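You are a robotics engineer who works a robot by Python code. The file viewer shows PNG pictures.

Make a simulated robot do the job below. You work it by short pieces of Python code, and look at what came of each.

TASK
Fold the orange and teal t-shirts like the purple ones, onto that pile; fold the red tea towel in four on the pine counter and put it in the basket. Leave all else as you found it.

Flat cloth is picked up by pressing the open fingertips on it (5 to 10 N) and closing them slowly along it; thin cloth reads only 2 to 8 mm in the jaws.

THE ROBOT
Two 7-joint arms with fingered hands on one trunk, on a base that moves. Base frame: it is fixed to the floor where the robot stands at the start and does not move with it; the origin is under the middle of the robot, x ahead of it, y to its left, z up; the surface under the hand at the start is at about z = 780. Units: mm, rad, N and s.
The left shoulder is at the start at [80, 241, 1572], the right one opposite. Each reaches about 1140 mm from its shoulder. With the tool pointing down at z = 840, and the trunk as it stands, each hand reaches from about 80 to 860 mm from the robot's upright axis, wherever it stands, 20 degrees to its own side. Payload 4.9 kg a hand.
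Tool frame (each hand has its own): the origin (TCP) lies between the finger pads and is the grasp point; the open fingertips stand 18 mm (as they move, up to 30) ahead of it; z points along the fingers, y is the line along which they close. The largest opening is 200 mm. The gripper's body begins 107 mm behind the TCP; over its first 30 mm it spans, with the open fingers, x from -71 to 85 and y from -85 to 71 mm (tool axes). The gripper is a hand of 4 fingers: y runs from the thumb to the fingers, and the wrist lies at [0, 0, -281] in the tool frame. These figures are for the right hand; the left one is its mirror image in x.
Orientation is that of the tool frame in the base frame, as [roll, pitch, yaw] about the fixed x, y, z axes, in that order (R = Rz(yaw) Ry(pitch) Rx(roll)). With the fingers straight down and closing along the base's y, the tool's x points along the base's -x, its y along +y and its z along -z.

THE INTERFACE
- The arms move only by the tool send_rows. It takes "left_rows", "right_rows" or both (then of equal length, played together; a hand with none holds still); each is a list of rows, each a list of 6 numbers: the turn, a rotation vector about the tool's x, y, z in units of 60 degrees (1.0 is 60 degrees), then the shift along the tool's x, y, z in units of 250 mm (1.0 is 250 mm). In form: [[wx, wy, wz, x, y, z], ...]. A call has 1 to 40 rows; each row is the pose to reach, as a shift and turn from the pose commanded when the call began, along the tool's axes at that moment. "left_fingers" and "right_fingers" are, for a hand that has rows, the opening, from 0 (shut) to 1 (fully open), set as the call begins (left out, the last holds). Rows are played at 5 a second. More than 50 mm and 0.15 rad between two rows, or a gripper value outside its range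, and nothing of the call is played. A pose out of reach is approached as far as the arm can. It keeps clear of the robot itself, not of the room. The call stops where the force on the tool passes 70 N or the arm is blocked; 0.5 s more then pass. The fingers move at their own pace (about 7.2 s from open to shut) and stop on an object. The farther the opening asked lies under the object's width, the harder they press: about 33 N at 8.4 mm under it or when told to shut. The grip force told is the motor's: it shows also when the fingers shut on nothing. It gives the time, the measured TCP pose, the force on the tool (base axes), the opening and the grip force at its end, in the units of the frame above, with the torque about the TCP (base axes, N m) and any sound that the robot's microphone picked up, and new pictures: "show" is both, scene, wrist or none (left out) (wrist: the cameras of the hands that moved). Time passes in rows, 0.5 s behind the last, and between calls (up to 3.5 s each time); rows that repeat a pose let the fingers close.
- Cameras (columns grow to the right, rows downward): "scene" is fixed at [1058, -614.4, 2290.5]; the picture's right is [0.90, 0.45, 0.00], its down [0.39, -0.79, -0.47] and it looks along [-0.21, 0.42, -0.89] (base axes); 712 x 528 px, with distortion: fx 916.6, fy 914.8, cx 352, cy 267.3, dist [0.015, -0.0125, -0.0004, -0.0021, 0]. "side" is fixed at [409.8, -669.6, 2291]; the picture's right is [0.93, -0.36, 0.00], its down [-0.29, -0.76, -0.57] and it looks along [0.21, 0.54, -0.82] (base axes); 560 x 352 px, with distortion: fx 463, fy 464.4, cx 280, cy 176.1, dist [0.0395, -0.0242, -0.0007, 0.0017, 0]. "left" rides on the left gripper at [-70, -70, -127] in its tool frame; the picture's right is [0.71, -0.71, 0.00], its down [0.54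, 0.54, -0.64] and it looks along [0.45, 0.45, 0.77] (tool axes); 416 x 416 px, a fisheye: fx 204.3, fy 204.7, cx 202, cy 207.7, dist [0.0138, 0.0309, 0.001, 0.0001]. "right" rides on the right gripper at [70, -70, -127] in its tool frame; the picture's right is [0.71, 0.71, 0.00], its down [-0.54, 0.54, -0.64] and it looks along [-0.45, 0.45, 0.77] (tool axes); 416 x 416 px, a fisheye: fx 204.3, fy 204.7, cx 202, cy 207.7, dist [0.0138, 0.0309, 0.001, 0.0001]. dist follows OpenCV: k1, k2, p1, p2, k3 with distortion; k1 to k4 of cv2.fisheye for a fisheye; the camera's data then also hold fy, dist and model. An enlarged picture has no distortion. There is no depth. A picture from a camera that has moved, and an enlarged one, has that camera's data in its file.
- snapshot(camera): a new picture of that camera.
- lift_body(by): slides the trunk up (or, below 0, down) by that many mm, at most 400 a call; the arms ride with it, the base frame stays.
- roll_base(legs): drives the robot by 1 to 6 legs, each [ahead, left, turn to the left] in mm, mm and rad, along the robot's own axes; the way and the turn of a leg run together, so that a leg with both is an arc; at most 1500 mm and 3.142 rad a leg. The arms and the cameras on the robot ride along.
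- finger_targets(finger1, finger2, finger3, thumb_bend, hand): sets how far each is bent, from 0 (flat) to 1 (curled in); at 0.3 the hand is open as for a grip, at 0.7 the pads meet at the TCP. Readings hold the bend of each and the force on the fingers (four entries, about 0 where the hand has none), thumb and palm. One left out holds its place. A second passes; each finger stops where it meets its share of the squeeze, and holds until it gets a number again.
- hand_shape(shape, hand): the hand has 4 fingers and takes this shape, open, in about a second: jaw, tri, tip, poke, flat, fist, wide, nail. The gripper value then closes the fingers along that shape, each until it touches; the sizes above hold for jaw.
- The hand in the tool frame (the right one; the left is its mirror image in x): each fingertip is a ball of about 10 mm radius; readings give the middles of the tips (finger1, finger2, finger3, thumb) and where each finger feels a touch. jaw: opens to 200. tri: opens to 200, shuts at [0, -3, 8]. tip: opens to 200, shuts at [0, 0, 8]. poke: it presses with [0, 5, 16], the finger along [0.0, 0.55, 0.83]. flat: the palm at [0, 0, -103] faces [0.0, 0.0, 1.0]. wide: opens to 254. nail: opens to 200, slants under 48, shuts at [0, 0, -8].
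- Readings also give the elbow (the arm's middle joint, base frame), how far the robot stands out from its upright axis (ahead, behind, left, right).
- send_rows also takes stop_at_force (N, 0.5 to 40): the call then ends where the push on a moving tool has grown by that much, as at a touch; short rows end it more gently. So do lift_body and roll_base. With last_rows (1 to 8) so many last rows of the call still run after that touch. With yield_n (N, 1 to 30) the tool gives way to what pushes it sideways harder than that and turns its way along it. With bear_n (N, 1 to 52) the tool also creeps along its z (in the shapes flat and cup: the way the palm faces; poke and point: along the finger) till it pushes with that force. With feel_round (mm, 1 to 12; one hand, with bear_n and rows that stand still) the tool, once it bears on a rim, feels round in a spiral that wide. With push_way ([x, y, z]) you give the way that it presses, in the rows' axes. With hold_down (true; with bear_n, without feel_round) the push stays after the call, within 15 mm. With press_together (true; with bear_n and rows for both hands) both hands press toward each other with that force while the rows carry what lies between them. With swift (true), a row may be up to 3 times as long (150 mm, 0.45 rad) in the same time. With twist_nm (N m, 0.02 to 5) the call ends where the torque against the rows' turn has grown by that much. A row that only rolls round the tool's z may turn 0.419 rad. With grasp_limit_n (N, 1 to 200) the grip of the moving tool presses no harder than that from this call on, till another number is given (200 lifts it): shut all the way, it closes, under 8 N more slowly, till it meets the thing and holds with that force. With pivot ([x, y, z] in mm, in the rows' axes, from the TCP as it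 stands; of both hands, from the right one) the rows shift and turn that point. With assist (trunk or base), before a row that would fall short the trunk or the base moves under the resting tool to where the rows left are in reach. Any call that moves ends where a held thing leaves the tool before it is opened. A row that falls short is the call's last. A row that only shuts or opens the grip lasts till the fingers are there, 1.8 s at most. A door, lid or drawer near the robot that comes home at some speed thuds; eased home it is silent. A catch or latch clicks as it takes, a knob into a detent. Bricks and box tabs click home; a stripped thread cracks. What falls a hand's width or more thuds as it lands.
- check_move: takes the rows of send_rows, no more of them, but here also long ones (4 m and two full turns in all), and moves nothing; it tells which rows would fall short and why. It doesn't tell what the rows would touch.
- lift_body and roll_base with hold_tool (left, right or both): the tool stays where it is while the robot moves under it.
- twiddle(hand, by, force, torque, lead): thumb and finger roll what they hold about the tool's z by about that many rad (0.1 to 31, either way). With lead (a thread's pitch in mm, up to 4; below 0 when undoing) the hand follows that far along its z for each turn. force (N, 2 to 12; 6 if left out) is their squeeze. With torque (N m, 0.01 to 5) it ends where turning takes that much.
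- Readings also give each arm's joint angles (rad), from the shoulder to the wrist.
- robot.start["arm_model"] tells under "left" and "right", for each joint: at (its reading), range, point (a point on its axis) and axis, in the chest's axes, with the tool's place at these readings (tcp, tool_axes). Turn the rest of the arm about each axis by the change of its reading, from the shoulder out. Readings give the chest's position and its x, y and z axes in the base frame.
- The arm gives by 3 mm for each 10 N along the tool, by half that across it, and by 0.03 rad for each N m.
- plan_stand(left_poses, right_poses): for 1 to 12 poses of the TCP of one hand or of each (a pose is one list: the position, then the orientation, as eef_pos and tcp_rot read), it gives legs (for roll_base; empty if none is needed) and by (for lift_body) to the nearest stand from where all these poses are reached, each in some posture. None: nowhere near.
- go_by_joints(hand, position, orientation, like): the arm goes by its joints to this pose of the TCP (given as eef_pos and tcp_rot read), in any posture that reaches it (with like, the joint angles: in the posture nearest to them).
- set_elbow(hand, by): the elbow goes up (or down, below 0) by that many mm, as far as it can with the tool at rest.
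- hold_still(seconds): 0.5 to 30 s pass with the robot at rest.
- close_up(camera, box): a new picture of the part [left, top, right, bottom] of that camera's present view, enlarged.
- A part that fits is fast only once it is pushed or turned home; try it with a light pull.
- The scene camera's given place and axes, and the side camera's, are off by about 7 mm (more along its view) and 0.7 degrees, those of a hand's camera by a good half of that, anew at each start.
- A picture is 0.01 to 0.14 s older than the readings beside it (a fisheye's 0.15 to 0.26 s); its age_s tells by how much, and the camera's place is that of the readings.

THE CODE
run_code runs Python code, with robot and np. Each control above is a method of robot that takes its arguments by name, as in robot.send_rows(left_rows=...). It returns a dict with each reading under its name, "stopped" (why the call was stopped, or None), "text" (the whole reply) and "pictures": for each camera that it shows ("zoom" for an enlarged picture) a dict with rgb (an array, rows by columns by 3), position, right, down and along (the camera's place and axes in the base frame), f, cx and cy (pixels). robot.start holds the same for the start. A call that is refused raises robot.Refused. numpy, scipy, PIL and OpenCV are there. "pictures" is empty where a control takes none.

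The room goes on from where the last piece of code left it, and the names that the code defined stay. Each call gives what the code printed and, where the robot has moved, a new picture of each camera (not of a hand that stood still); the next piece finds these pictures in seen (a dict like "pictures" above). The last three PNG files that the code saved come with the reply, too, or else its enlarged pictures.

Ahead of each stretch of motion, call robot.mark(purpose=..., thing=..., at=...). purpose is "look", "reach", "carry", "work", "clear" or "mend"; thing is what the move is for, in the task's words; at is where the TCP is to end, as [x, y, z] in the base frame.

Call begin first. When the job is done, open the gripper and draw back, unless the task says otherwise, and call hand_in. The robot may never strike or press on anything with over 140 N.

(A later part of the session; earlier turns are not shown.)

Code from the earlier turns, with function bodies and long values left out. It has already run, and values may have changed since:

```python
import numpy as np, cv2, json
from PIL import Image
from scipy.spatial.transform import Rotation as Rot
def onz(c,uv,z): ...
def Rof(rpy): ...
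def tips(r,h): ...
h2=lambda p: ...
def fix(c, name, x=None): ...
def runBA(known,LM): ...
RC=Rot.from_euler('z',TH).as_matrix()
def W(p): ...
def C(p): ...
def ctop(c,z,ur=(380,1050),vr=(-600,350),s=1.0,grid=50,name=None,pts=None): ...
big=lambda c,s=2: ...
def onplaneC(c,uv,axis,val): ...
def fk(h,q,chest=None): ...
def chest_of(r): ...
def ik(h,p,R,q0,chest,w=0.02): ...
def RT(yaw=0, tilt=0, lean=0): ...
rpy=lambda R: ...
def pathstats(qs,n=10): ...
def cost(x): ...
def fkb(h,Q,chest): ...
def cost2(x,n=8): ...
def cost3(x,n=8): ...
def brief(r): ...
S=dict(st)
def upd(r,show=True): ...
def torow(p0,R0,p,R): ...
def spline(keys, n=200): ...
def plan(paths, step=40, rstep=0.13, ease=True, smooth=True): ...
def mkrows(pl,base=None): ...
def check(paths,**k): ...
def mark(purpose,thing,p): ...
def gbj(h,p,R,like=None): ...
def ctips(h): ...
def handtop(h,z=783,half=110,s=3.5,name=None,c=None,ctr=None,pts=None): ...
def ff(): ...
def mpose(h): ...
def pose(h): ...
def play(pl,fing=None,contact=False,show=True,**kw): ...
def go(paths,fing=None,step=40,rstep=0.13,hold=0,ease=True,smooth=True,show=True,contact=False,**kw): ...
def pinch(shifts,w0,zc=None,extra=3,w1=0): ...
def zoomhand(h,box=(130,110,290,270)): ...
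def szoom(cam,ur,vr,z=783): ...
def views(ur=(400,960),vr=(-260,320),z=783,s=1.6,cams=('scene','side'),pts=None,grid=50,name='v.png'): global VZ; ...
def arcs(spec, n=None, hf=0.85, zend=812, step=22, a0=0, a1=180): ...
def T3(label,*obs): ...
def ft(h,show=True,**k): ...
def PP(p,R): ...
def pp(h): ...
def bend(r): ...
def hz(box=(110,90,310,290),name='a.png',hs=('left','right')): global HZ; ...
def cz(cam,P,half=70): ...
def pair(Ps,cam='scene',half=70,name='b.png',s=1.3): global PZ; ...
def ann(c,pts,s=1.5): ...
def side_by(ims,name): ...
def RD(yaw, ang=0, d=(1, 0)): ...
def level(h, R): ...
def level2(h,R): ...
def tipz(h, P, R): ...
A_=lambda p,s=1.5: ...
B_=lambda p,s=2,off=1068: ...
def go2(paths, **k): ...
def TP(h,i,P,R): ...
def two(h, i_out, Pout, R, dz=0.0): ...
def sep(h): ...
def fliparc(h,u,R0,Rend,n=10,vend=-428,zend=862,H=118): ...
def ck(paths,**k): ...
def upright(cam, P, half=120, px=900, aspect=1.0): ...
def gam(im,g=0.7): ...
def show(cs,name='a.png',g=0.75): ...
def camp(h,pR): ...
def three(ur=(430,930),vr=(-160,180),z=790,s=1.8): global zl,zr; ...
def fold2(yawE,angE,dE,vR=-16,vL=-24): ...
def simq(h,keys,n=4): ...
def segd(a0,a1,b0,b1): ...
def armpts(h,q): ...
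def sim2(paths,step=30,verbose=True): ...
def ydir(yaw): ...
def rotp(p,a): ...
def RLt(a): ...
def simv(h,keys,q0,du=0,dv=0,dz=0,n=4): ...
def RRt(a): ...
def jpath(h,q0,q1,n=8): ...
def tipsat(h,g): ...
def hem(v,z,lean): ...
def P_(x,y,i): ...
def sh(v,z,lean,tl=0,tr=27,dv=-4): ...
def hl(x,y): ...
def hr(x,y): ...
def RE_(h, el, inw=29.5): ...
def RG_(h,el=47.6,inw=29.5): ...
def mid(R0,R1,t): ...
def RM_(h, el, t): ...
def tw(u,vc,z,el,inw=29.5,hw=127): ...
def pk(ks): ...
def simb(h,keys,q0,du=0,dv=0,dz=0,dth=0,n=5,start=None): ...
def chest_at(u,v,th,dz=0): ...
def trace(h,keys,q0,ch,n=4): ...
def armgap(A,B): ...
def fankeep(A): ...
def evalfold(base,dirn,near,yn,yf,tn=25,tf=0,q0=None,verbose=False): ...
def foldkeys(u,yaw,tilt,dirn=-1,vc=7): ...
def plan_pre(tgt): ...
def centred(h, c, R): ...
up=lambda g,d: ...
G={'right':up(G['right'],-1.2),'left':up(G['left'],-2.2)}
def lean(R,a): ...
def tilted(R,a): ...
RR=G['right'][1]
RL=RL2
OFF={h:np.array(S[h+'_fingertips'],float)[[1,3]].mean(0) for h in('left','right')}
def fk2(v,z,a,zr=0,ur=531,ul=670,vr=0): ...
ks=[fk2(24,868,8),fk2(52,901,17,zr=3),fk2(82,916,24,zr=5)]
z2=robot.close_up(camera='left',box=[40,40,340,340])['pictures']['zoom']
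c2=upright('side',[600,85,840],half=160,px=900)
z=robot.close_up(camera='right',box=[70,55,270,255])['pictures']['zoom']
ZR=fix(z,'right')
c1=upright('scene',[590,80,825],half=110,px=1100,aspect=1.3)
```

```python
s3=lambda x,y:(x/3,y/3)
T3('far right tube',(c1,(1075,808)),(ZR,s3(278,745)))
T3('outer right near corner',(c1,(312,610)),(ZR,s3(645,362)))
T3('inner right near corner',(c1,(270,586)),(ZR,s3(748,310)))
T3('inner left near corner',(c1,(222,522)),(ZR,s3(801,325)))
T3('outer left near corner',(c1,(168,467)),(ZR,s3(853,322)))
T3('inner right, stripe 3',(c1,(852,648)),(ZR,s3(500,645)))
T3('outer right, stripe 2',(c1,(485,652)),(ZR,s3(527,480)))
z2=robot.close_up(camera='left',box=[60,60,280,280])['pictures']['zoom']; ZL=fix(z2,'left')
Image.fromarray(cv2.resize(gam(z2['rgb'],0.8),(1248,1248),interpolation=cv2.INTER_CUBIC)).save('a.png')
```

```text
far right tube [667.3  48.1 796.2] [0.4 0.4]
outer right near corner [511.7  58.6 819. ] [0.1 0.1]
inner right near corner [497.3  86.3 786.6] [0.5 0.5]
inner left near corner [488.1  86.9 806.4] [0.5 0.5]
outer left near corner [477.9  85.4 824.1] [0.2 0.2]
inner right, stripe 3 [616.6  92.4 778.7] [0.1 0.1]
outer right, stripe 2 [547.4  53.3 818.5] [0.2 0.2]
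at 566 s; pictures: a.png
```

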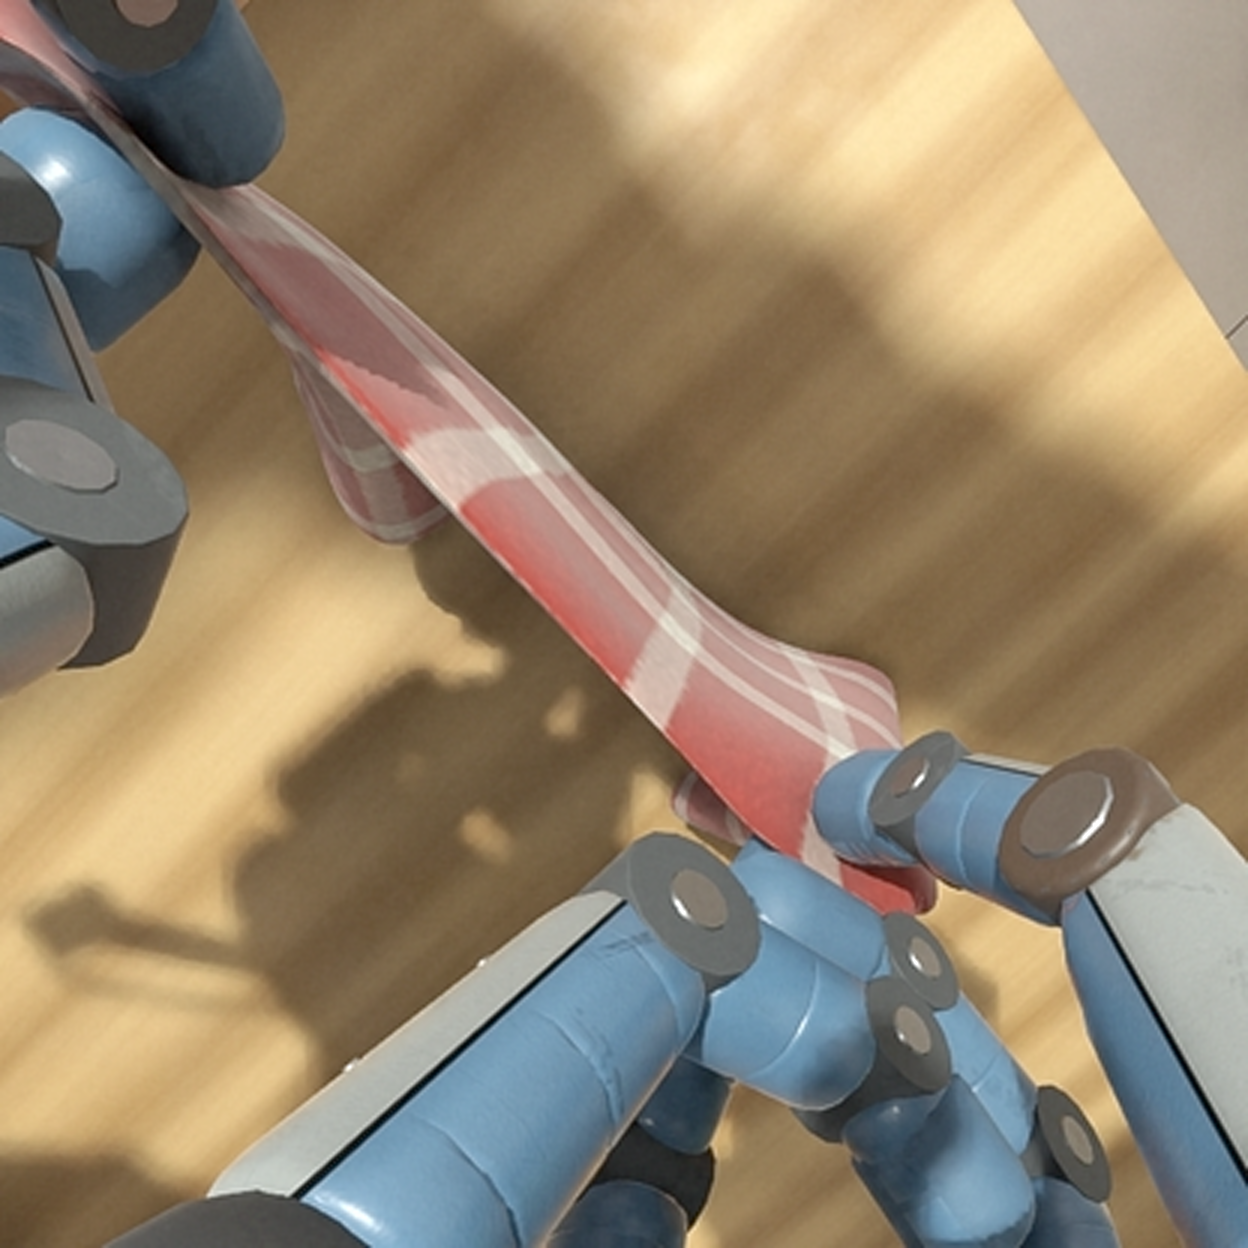

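```python
def gapinfo(ks,step=25):
    pl=plan(pk(ks),step); q={h:np.array(S[h+'_joint angles']) for h in('left','right')}; n=len(pl['left'])
    for i in range(n):
        e={}
        for h in pl: q[h],e[h]=ik(h,W(pl[h][i][0]),RC@pl[h][i][1],q[h],chest_of(S))
        A={h:armpts(h,q[h]) for h in q}
        if i%2==0 or i==n-1: print(i,np.round(pl['left'][i][0]),'gap',round(armgap(A['left'],A['right'])),'fan',round(fankeep(A['left'])),{h:(np.round(q[h],1).tolist(),round(e[h],2),np.round(A[h][3]).astype(int).tolist()) for h in pl})
kw=dict(ur=528,ul=672)
A_=[fk2(120,925,8,zr=10,**kw),fk2(165,905,-8,zr=10,**kw),fk2(205,865,-20,zr=5,**kw),fk2(228,808,-28,**kw)]
B_=[fk2(30,940,12,zr=10,**kw),fk2(-25,938,-4,zr=10,**kw),fk2(10,925,-12,zr=10,**kw),fk2(55,905,-20,zr=10,**kw),fk2(95,865,-27,zr=5,**kw),fk2(118,808,-33,**kw)]
for ks in(A_,B_): gapinfo(ks); print(ck(pk(ks),step=25))
```

```text
0 [674.  98. 941.] gap 181 fan 121 {'left': ([0.5, 1.3, -1.9, 1.5, 1.4, -1.6, -0.4], np.float64(0.0), [533, 351, 1354]), 'right': ([0.5, 0.3, -1.2, 2.0, 0.5, -1.7, -0.6], np.float64(0.0), [270, -321, 1040])}
2 [674. 128. 930.] gap 181 fan 164 {'left': ([0.7, 1.3, -1.9, 1.6, 1.4, -1.4, -0.6], np.float64(0.0), [489, 424, 1337]), 'right': ([0.1, 0.5, -1.2, 1.8, 0.5, -1.8, -0.4], np.float64(0.0), [356, -290, 1078])}
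4 [674. 176. 907.] gap 174 fan 235 {'left': ([0.9, 1.2, -1.9, 1.6, 1.5, -1.3, -0.9], np.float64(0.0), [424, 484, 1300]), 'right': ([-0.2, 0.7, -1.1, 1.5, 0.6, -1.9, -0.2], np.float64(0.0), [412, -206, 1129])}
6 [674. 212. 869.] gap 141 fan 319 {'left': ([1.0, 1.1, -1.8, 1.4, 1.6, -1.3, -1.2], np.float64(0.0), [382, 496, 1259]), 'right': ([-0.4, 0.8, -1.1, 1.2, 0.6, -1.9, -0.2], np.float64(0.0), [416, -125, 1166])}
8 [674. 230. 829.] gap 120 fan 352 {'left': ([1.0, 1.0, -1.8, 1.3, 1.7, -1.3, -1.4], np.float64(0.0), [369, 485, 1230]), 'right': ([-0.6, 0.9, -1.1, 0.9, 0.6, -1.8, -0.2], np.float64(0.0), [398, -64, 1190])}
9 [674. 234. 812.] gap 113 fan 351 {'left': ([1.0, 1.0, -1.8, 1.2, 1.7, -1.3, -1.5], np.float64(0.0), [368, 477, 1219]), 'right': ([-0.7, 0.9, -1.1, 0.7, 0.6, -1.7, -0.3], np.float64(0.0), [383, -35, 1203])}
10 rows: every row is in reach
0 [674.  72. 945.] gap 181 fan 111 {'left': ([0.4, 1.3, -1.9, 1.5, 1.4, -1.6, -0.4], np.float64(0.0), [543, 325, 1354]), 'right': ([0.6, 0.2, -1.3, 2.0, 0.5, -1.7, -0.7], np.float64(0.0), [242, -321, 1032])}
2 [674.  31. 947.] gap 181 fan 114 {'left': ([0.4, 1.3, -1.8, 1.5, 1.5, -1.5, -0.4], np.float64(0.0), [536, 334, 1343]), 'right': ([0.6, 0.3, -1.3, 2.1, 0.5, -1.9, -0.6], np.float64(0.0), [265, -334, 1040])}
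4 [674. -21. 945.] gap 181 fan 136 {'left': ([0.5, 1.2, -1.8, 1.5, 1.5, -1.4, -0.5], np.float64(0.0), [518, 353, 1312]), 'right': ([0.6, 0.5, -1.5, 2.0, 0.5, -2.0, -0.4], np.float64(0.0), [341, -381, 1080])}
6 [674.  28. 926.] gap 181 fan 189 {'left': ([0.7, 1.2, -1.8, 1.6, 1.5, -1.3, -0.7], np.float64(0.0), [469, 416, 1281]), 'right': ([0.3, 0.7, -1.5, 1.8, 0.7, -2.0, -0.2], np.float64(0.0), [428, -333, 1133])}
8 [674.  74. 900.] gap 173 fan 245 {'left': ([0.8, 1.1, -1.8, 1.5, 1.6, -1.2, -0.9], np.float64(0.0), [425, 450, 1251]), 'right': ([0.0, 0.8, -1.4, 1.6, 0.7, -2.0, -0.1], np.float64(0.0), [453, -261, 1157])}
10 [674. 105. 864.] gap 151 fan 302 {'left': ([0.9, 1.0, -1.8, 1.4, 1.6, -1.2, -1.1], np.float64(0.0), [396, 455, 1223]), 'right': ([-0.2, 0.8, -1.4, 1.4, 0.7, -1.9, -0.1], np.float64(0.0), [450, -203, 1166])}
12 [674. 121. 828.] gap 135 fan 337 {'left': ([0.9, 1.0, -1.8, 1.3, 1.7, -1.2, -1.3], np.float64(0.0), [383, 446, 1201]), 'right': ([-0.3, 0.8, -1.4, 1.2, 0.7, -1.9, -0.1], np.float64(0.0), [439, -160, 1171])}
13 [674. 125. 812.] gap 129 fan 338 {'left': ([0.9, 0.9, -1.8, 1.2, 1.7, -1.2, -1.4], np.float64(0.0), [380, 440, 1191]), 'right': ([-0.3, 0.8, -1.4, 1.1, 0.7, -1.9, -0.1], np.float64(0.0), [432, -142, 1172])}
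14 rows: every row is in reach
at 566 s; pictures: scene, side
```

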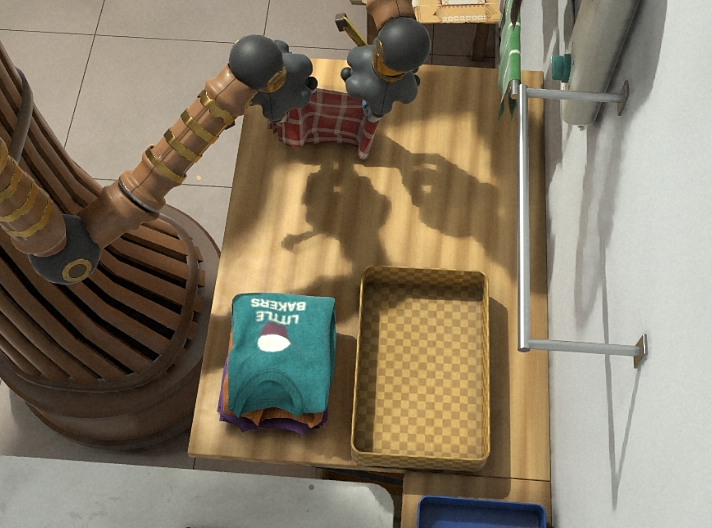

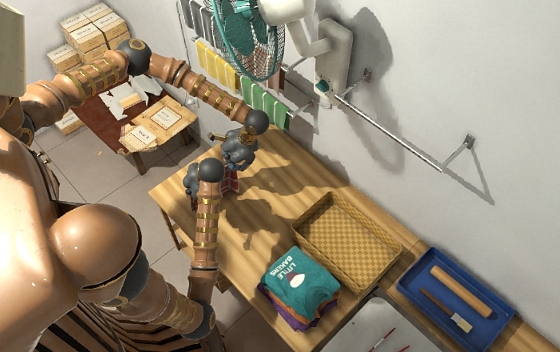

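```python
def fk3(u,v,phi,z,a,zr=0,hw=72):
    Z=Rot.from_euler('z',phi,degrees=True).as_matrix(); c=np.array([u,v,z],float)
    R1=Z@lean(RR,a);R2=Z@lean(RL,a)
    return {'right':(c+Z@[-hw,0,zr]-R1@OFF['right'],R1),'left':(c+Z@[hw,0,0]-R2@OFF['left'],R2)}
turn=[fk3(640,75,28,946,14,10),fk3(700,50,62,948,-4,10),fk3(738,30,90,946,-18,8)]
lay=[fk3(680,30,90,926,-22,6),fk3(575,30,90,885,-30,4),fk3(530,30,90,845,-35,2),fk3(512,30,90,810,-38,0)]
gapinfo(turn+lay,30); print(ck(pk(turn+lay),step=30))
for k in (turn[1],turn[2],lay[-1]): print(np.round(camp('right',k['right'])),np.round(camp('left',k['left'])))
```

```text
0 [679.  93. 945.] gap 181 fan 114 {'left': ([0.4, 1.4, -1.9, 1.5, 1.4, -1.6, -0.3], np.float64(0.0), [541, 332, 1356]), 'right': ([0.6, 0.3, -1.2, 2.0, 0.6, -1.7, -0.7], np.float64(0.0), [256, -328, 1036])}
2 [690. 103. 950.] gap 181 fan 123 {'left': ([0.5, 1.3, -1.9, 1.5, 1.5, -1.6, -0.3], np.float64(0.0), [530, 356, 1351]), 'right': ([0.5, 0.4, -1.2, 1.9, 0.7, -1.7, -0.8], np.float64(0.0), [306, -347, 1057])}
4 [702. 110. 953.] gap 181 fan 135 {'left': ([0.6, 1.3, -1.8, 1.4, 1.5, -1.5, -0.2], np.float64(0.0), [517, 381, 1344]), 'right': ([0.4, 0.5, -1.2, 1.9, 0.8, -1.8, -1.0], np.float64(0.0), [356, -359, 1084])}
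6 [713. 114. 954.] gap 180 fan 149 {'left': ([0.6, 1.3, -1.8, 1.5, 1.5, -1.5, -0.0], np.float64(0.0), [496, 411, 1334]), 'right': ([0.4, 0.6, -1.2, 1.8, 0.8, -1.8, -1.1], np.float64(0.0), [395, -368, 1112])}
8 [725. 116. 954.] gap 180 fan 162 {'left': ([0.7, 1.3, -1.8, 1.6, 1.4, -1.3, 0.1], np.float64(0.0), [469, 443, 1320]), 'right': ([0.4, 0.7, -1.3, 1.7, 0.8, -1.8, -1.4], np.float64(0.0), [429, -375, 1141])}
10 [731. 117. 955.] gap 181 fan 175 {'left': ([0.9, 1.2, -1.8, 1.7, 1.3, -1.2, 0.4], np.float64(0.0), [435, 471, 1299]), 'right': ([0.4, 0.8, -1.3, 1.7, 0.8, -1.8, -1.6], np.float64(0.0), [455, -381, 1170])}
12 [732. 110. 954.] gap 180 fan 180 {'left': ([0.9, 1.1, -1.8, 1.8, 1.1, -1.2, 0.7], np.float64(0.0), [405, 486, 1274]), 'right': ([0.4, 0.9, -1.4, 1.6, 0.8, -1.7, -1.8], np.float64(0.0), [468, -397, 1190])}
14 [733. 104. 951.] gap 181 fan 192 {'left': ([1.0, 1.0, -1.8, 1.9, 0.8, -1.2, 1.0], np.float64(0.0), [375, 485, 1235]), 'right': ([0.4, 0.9, -1.5, 1.7, 0.7, -1.6, -2.0], np.float64(0.0), [471, -416, 1202])}
16 [676. 104. 932.] gap 181 fan 219 {'left': ([1.1, 1.0, -1.9, 2.1, 0.6, -1.2, 1.1], np.float64(0.0), [323, 501, 1210]), 'right': ([0.5, 0.9, -1.6, 1.8, 0.6, -1.6, -1.9], np.float64(0.0), [437, -436, 1171])}
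18 [621. 104. 913.] gap 181 fan 255 {'left': ([1.3, 1.0, -2.1, 2.2, 0.4, -1.1, 1.1], np.float64(0.0), [270, 513, 1190]), 'right': ([0.6, 0.8, -1.8, 2.0, 0.4, -1.6, -1.8], np.float64(0.0), [404, -452, 1148])}
20 [573. 104. 891.] gap 181 fan 304 {'left': ([1.4, 0.9, -2.3, 2.2, 0.2, -1.1, 1.2], np.float64(0.0), [220, 519, 1177]), 'right': ([0.7, 0.8, -1.9, 2.1, 0.3, -1.6, -1.8], np.float64(0.0), [378, -463, 1132])}
22 [535. 104. 862.] gap 181 fan 364 {'left': ([1.5, 0.9, -2.5, 2.2, -0.0, -1.0, 1.2], np.float64(0.0), [175, 518, 1166]), 'right': ([0.8, 0.7, -2.1, 2.1, 0.1, -1.5, -1.7], np.float64(0.0), [359, -469, 1122])}
24 [512. 104. 830.] gap 178 fan 403 {'left': ([1.5, 0.9, -2.6, 2.2, -0.2, -1.0, 1.4], np.float64(0.13), [194, 523, 1175]), 'right': ([0.8, 0.7, -2.2, 2.0, -0.0, -1.5, -1.6], np.float64(0.0), [347, -469, 1114])}
25 [505. 104. 813.] gap 176 fan 410 {'left': ([1.4, 0.9, -2.6, 2.1, -0.2, -1.0, 1.4], np.float64(0.26), [195, 517, 1169]), 'right': ([0.8, 0.7, -2.3, 2.0, -0.1, -1.5, -1.5], np.float64(0.0), [343, -467, 1111])}
26 rows: left hand would fall short: row 25, 26 (row 25: joint 3 at its end (1 is at the shoulder); short by 16.0 mm and 0.017 rad; another posture of the arm reaches the last pose; with assist the robot looks for a place from which the ro
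[ 698. -117. 1086.] [ 635.  119. 1084.]
[ 782. -119. 1097.] [ 618.   61. 1056.]
[ 504. -119.  959.] [362.  61. 872.]
at 566 s; pictures: scene, side
```

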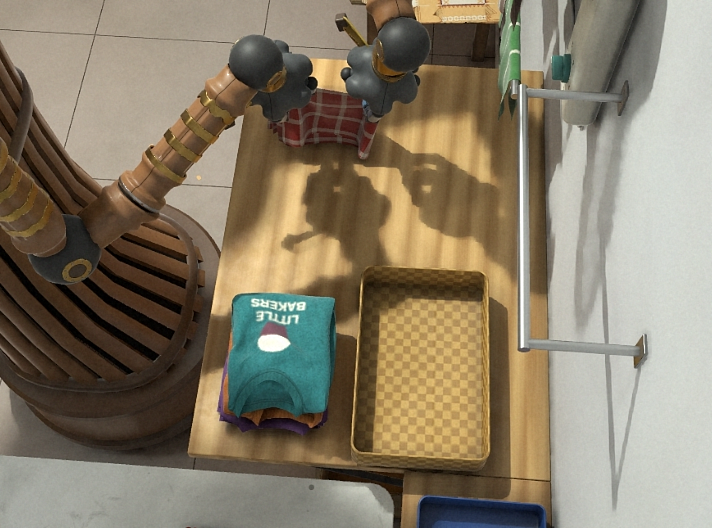

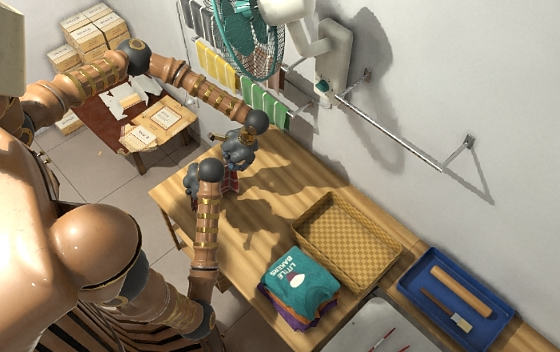

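```python
turn=[fk3(650,62,28,947,14,10),fk3(725,25,62,949,-4,10),fk3(772,-5,90,946,-18,8)]
lay=[fk3(716,-5,90,926,-22,6),fk3(613,-5,90,885,-29,4),fk3(570,-5,90,845,-33,2),fk3(553,-5,90,810,-36,0)]
gapinfo(turn+lay,30); print(ck(pk(turn+lay),step=30))
```

```text
0 [681.  91. 945.] gap 181 fan 113 {'left': ([0.4, 1.4, -1.9, 1.5, 1.4, -1.6, -0.3], np.float64(0.0), [541, 330, 1355]), 'right': ([0.6, 0.3, -1.2, 2.0, 0.6, -1.7, -0.7], np.float64(0.0), [257, -329, 1037])}
2 [696.  95. 951.] gap 180 fan 120 {'left': ([0.5, 1.3, -1.9, 1.4, 1.5, -1.6, -0.3], np.float64(0.0), [533, 349, 1351]), 'right': ([0.5, 0.4, -1.2, 1.9, 0.7, -1.7, -0.8], np.float64(0.0), [309, -351, 1058])}
4 [712.  98. 954.] gap 181 fan 132 {'left': ([0.5, 1.3, -1.8, 1.4, 1.5, -1.5, -0.2], np.float64(0.0), [522, 369, 1343]), 'right': ([0.5, 0.5, -1.2, 1.8, 0.8, -1.8, -1.0], np.float64(0.0), [361, -365, 1088])}
6 [729.  97. 955.] gap 180 fan 144 {'left': ([0.6, 1.3, -1.8, 1.4, 1.5, -1.4, -0.0], np.float64(0.0), [505, 396, 1333]), 'right': ([0.4, 0.6, -1.2, 1.8, 0.9, -1.8, -1.2], np.float64(0.0), [401, -377, 1118])}
8 [747.  95. 955.] gap 180 fan 157 {'left': ([0.7, 1.2, -1.7, 1.5, 1.4, -1.3, 0.2], np.float64(0.0), [483, 423, 1319]), 'right': ([0.4, 0.8, -1.3, 1.7, 0.9, -1.8, -1.4], np.float64(0.0), [436, -386, 1151])}
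10 [758.  90. 955.] gap 181 fan 167 {'left': ([0.8, 1.2, -1.7, 1.6, 1.3, -1.2, 0.4], np.float64(0.0), [455, 448, 1299]), 'right': ([0.4, 0.9, -1.3, 1.6, 0.8, -1.7, -1.7], np.float64(0.0), [460, -395, 1180])}
12 [765.  75. 954.] gap 181 fan 175 {'left': ([0.8, 1.1, -1.7, 1.7, 1.1, -1.2, 0.8], np.float64(0.0), [434, 455, 1273]), 'right': ([0.4, 0.9, -1.4, 1.6, 0.8, -1.6, -2.0], np.float64(0.0), [471, -414, 1201])}
14 [760.  69. 949.] gap 181 fan 192 {'left': ([0.9, 1.1, -1.8, 1.8, 0.8, -1.2, 1.0], np.float64(0.0), [409, 457, 1240]), 'right': ([0.5, 0.9, -1.5, 1.6, 0.7, -1.5, -2.1], np.float64(0.0), [465, -433, 1202])}
16 [695.  69. 926.] gap 181 fan 223 {'left': ([1.0, 1.0, -1.9, 2.0, 0.6, -1.2, 1.1], np.float64(0.0), [356, 478, 1209]), 'right': ([0.6, 0.8, -1.6, 1.8, 0.6, -1.5, -2.0], np.float64(0.0), [422, -457, 1167])}
18 [640.  69. 906.] gap 181 fan 260 {'left': ([1.1, 0.9, -2.1, 2.1, 0.4, -1.1, 1.2], np.float64(0.0), [308, 490, 1186]), 'right': ([0.7, 0.8, -1.8, 2.0, 0.4, -1.5, -1.9], np.float64(0.0), [385, -474, 1143])}
20 [595.  69. 881.] gap 181 fan 307 {'left': ([1.3, 0.9, -2.2, 2.2, 0.2, -1.1, 1.3], np.float64(0.0), [265, 496, 1170]), 'right': ([0.8, 0.8, -1.9, 2.0, 0.3, -1.5, -1.8], np.float64(0.0), [355, -486, 1129])}
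22 [563.  69. 848.] gap 181 fan 363 {'left': ([1.3, 0.9, -2.4, 2.1, -0.0, -1.0, 1.3], np.float64(0.0), [230, 495, 1156]), 'right': ([0.9, 0.7, -2.1, 2.0, 0.1, -1.5, -1.8], np.float64(0.0), [334, -493, 1119])}
24 [546.  69. 813.] gap 181 fan 410 {'left': ([1.4, 0.8, -2.5, 2.1, -0.2, -1.0, 1.4], np.float64(0.0), [206, 489, 1142]), 'right': ([0.9, 0.7, -2.2, 2.0, 0.0, -1.4, -1.7], np.float64(0.0), [321, -494, 1112])}
25 rows: every row is in reach
at 566 s; pictures: scene, side
```

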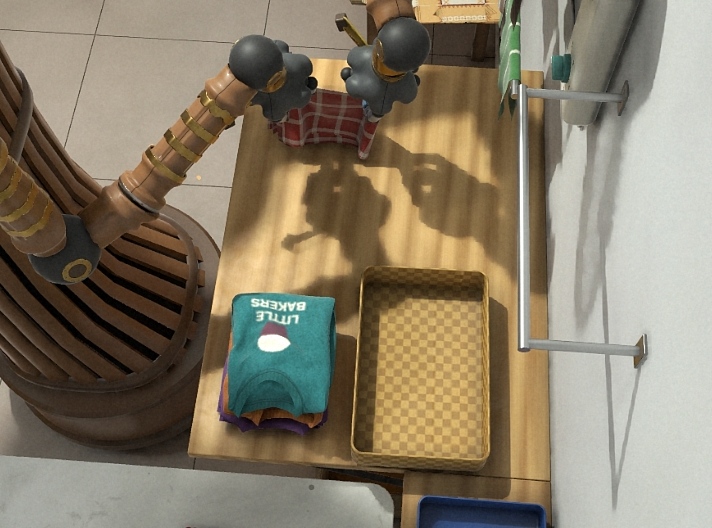

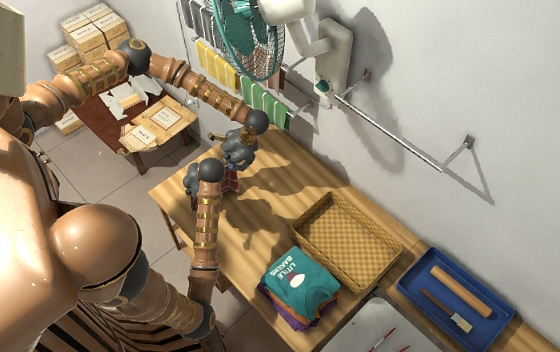

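```python
mark('work','red tea towel: second fold, turn it for laying down',[772,-5,946])
r=go(pk(turn),step=25,rstep=0.11)
for h in G: print(h,sep(h),np.round(ctips(h)[[1,3]],1))
z=robot.close_up(camera='right',box=[40,40,340,340])['pictures']['zoom']; z2=robot.close_up(camera='left',box=[40,40,340,340])['pictures']['zoom']
Image.fromarray(np.hstack([cv2.resize(gam(z['rgb'],0.6),(950,950),interpolation=cv2.INTER_CUBIC),cv2.resize(gam(z2['rgb'],0.8),(950,950),interpolation=cv2.INTER_CUBIC)])).save('a.png')
c1=upright('scene',[775,-5,850],half=150,px=900); c2=upright('side',[775,-5,850],half=150,px=900); show([c1,c2],'b.png')
```

```text
16 rows
t=569.3 stopped=None
 left C=[766.6  68.2 951.3] F=[-0.5  1.3  1.9] w=59.5 gf=0.0 q=[ 0.86  1.11 -1.78  1.82  0.84 -1.14  1.06] elb=[ 422.  461. 1259.]
 right C=[777.2 -76.5 957.8] F=[-1.3 -1.1  2.7] w=54.2 gf=0.1 q=[ 0.5   0.95 -1.46  1.62  0.78 -1.52 -2.12] elb=[ 469. -433. 1210.]
right 18.5 [[764.2 -77.4 944.4]
 [778.7 -76.4 955.8]]
left 20.2 [[781.6  66.5 948.9]
 [762.3  66.6 943. ]]
at 571 s; pictures: scene, right, left, side, a.png, b.png
```

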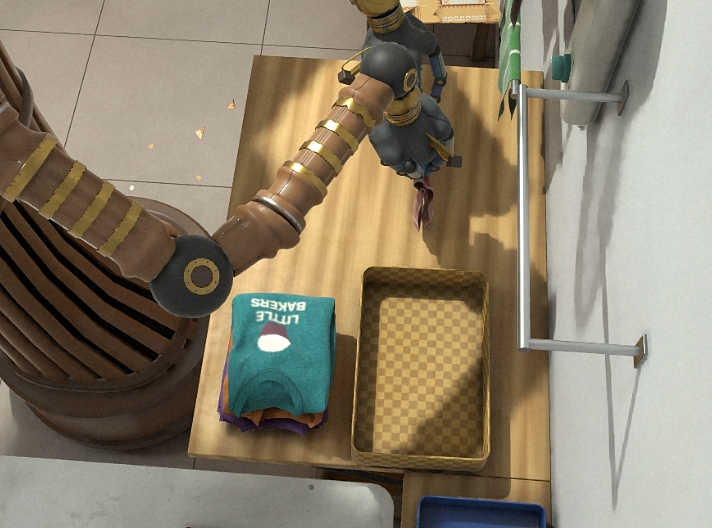

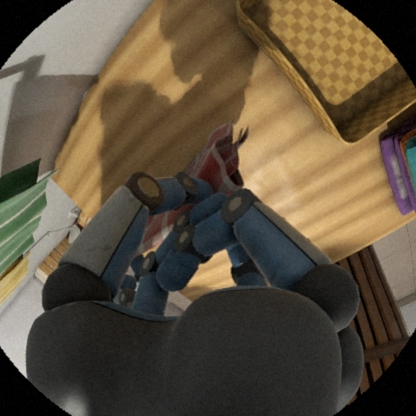

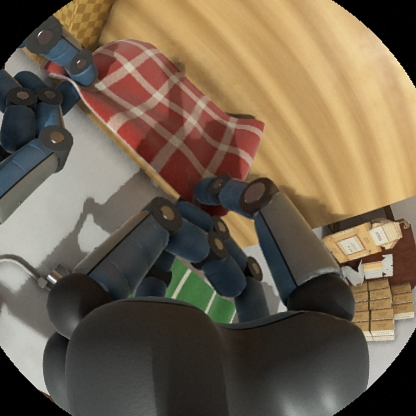

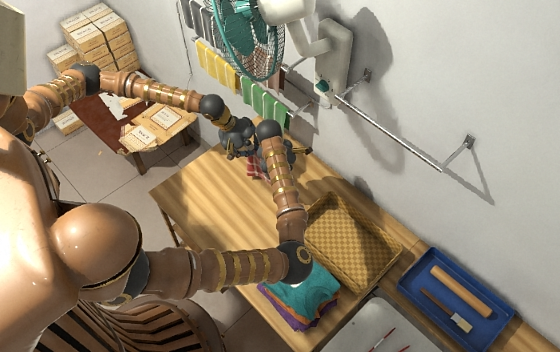

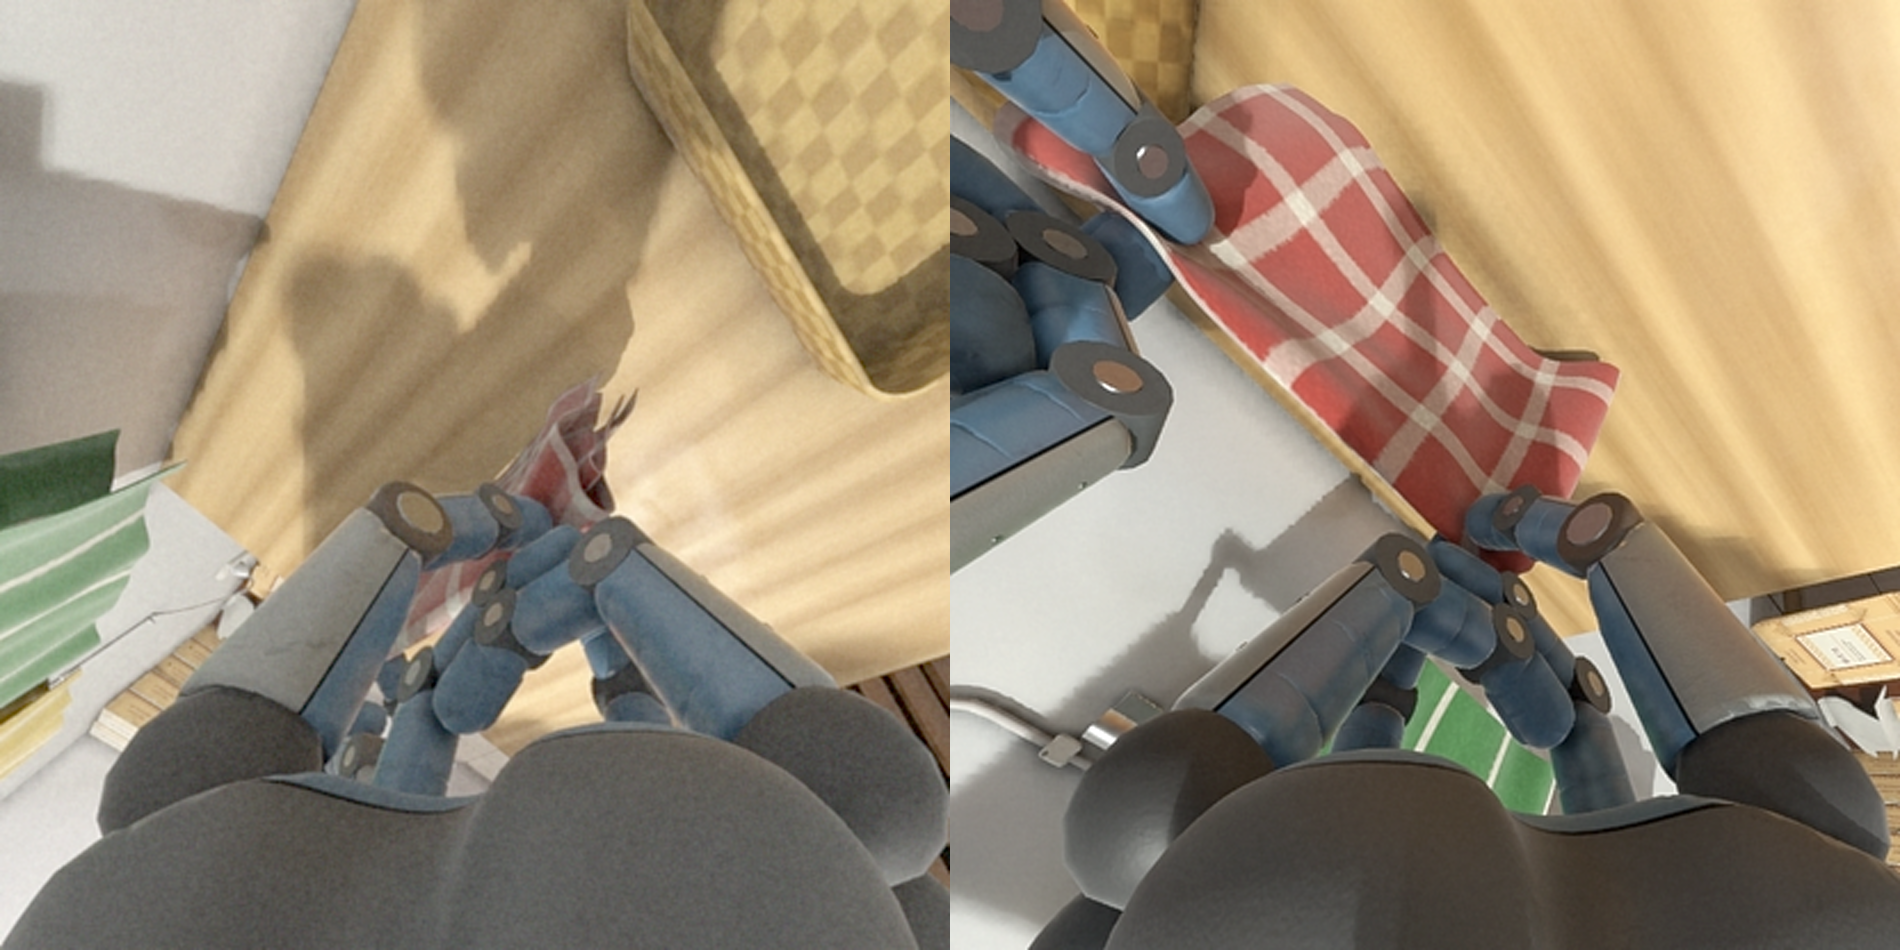

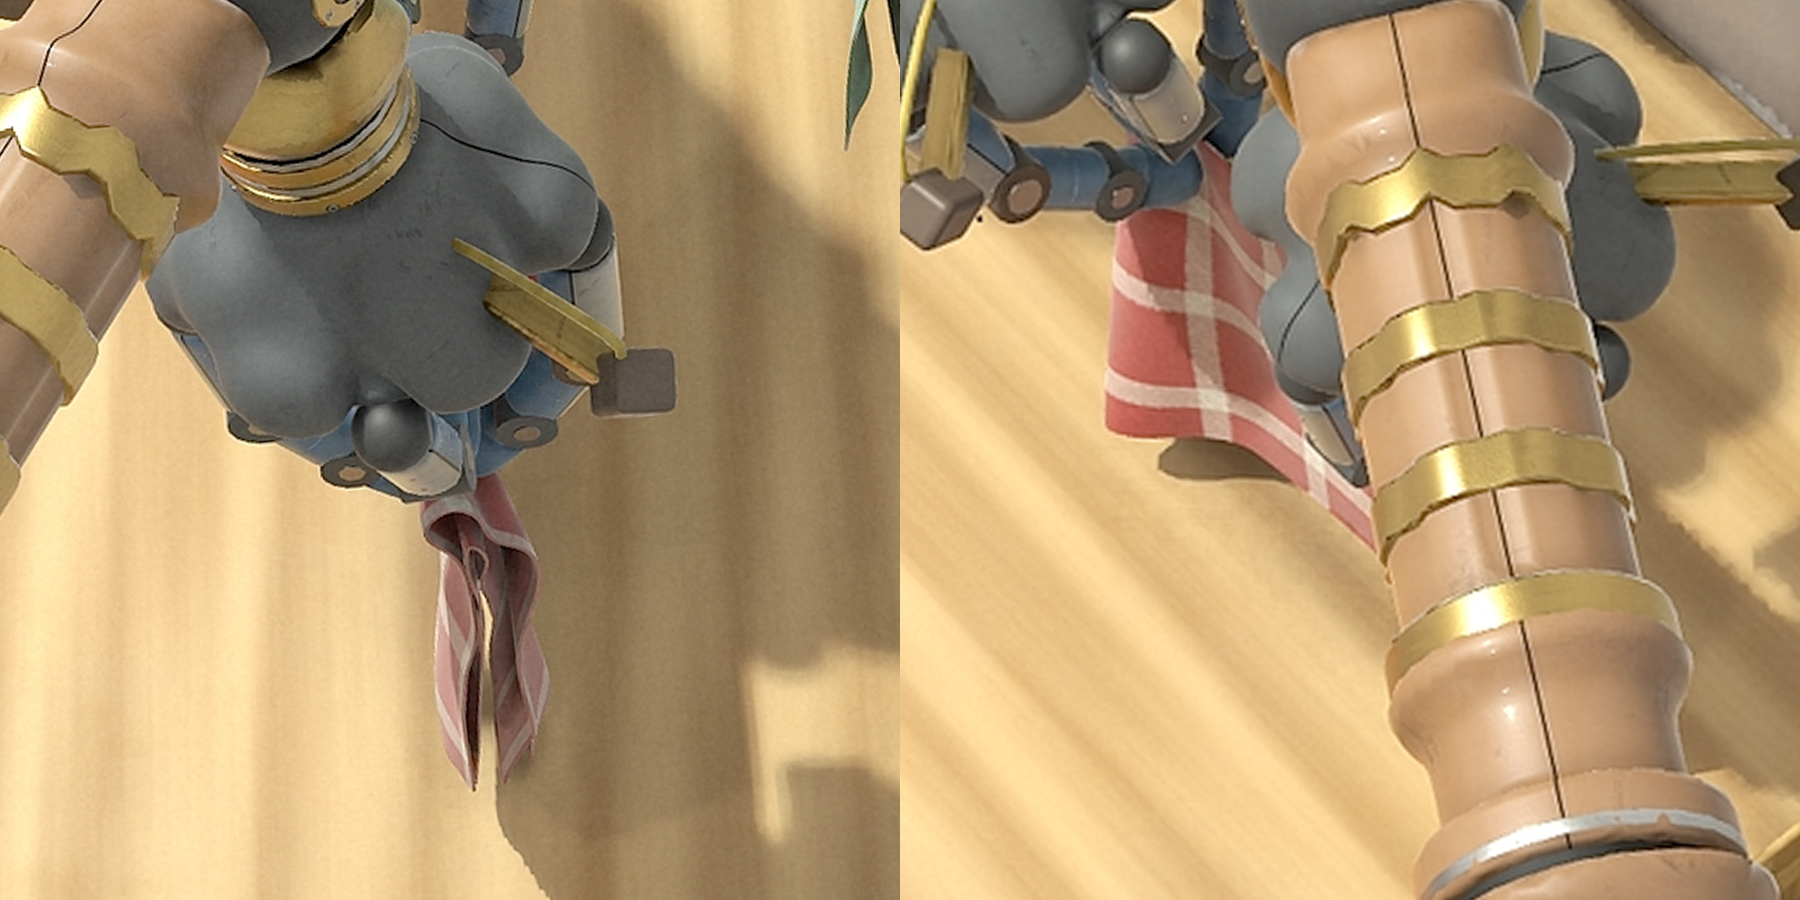

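```python
ZL=fix(z2,'left'); k_=416/950
T3('lead tube',(c2,(208,428)),(ZL,((1619-950)*k_,368*k_)))
T3('stripe1 edge',(c2,(316,442)),(ZL,((1553-950)*k_,361*k_)))
T3('stripe2 edge',(c2,(412,500)),(ZL,((1490-950)*k_,308*k_)))
T3('cross stripe1',(c2,(314,405)),(ZL,((1547-950)*k_,378*k_)))
print(np.round(C(onz(c2,(262,458),781))))
```

```text
lead tube [736.4  75.9 812.2] [1.6 1.6]
stripe1 edge [762.5  48.6 811.5] [2.7 2.7]
stripe2 edge [767.5   3.6 821.4] [2.5 2.5]
cross stripe1 [764.1  51.8 828.1] [2.3 2.3]
[754.  72. 781.]
at 571 s; pictures: none, as the robot has not moved
```

```python
lay=[fk3(745,-5,90,934,-20,8),fk3(712,-5,90,916,-22,7),fk3(648,-5,90,911,-26,6),fk3(598,-5,90,892,-30,5)]
lay2=[fk3(560,-5,90,851,-33,3),fk3(545,-5,90,812,-35,2)]
print(ck(pk(lay+lay2),step=22))
mark('work','red tea towel: second fold, lay it down',[545,-5,812])
r=go(pk(lay),step=20)
for h in G: print(h,sep(h),np.round(ctips(h)[[1,3]],1))
z=robot.close_up(camera='right',box=[40,40,340,340])['pictures']['zoom']; z2=robot.close_up(camera='left',box=[40,20,340,320])['pictures']['zoom']
Image.fromarray(np.hstack([cv2.resize(gam(z['rgb'],0.6),(950,950),interpolation=cv2.INTER_CUBIC),cv2.resize(gam(z2['rgb'],0.8),(950,950),interpolation=cv2.INTER_CUBIC)])).save('a.png')
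c1=upright('scene',[650,-5,820],half=150,px=900); c2=upright('side',[650,-5,820],half=150,px=900); show([c1,c2],'b.png')
```

```text
14 rows: every row is in reach
10 rows
t=573.3 stopped=None
 left C=[591.7  68.6 896.4] F=[-1. -0.  3.] w=59.5 gf=0.1 q=[ 1.23  0.94 -2.24  2.21  0.19 -1.14  1.31] elb=[ 278.  504. 1183.]
 right C=[600.1 -77.4 905.1] F=[ 0.1 -1.   1.9] w=54.2 gf=0.2 q=[ 0.83  0.77 -1.94  2.09  0.3  -1.55 -1.84] elb=[ 359. -490. 1135.]
right 18.5 [[590.1 -78.4 889.3]
 [602.  -77.3 903.4]]
left 20.2 [[606.9  66.9 897.1]
 [589.2  67.  887.4]]
at 574 s; pictures: scene, right, left, side, a.png, b.png
```

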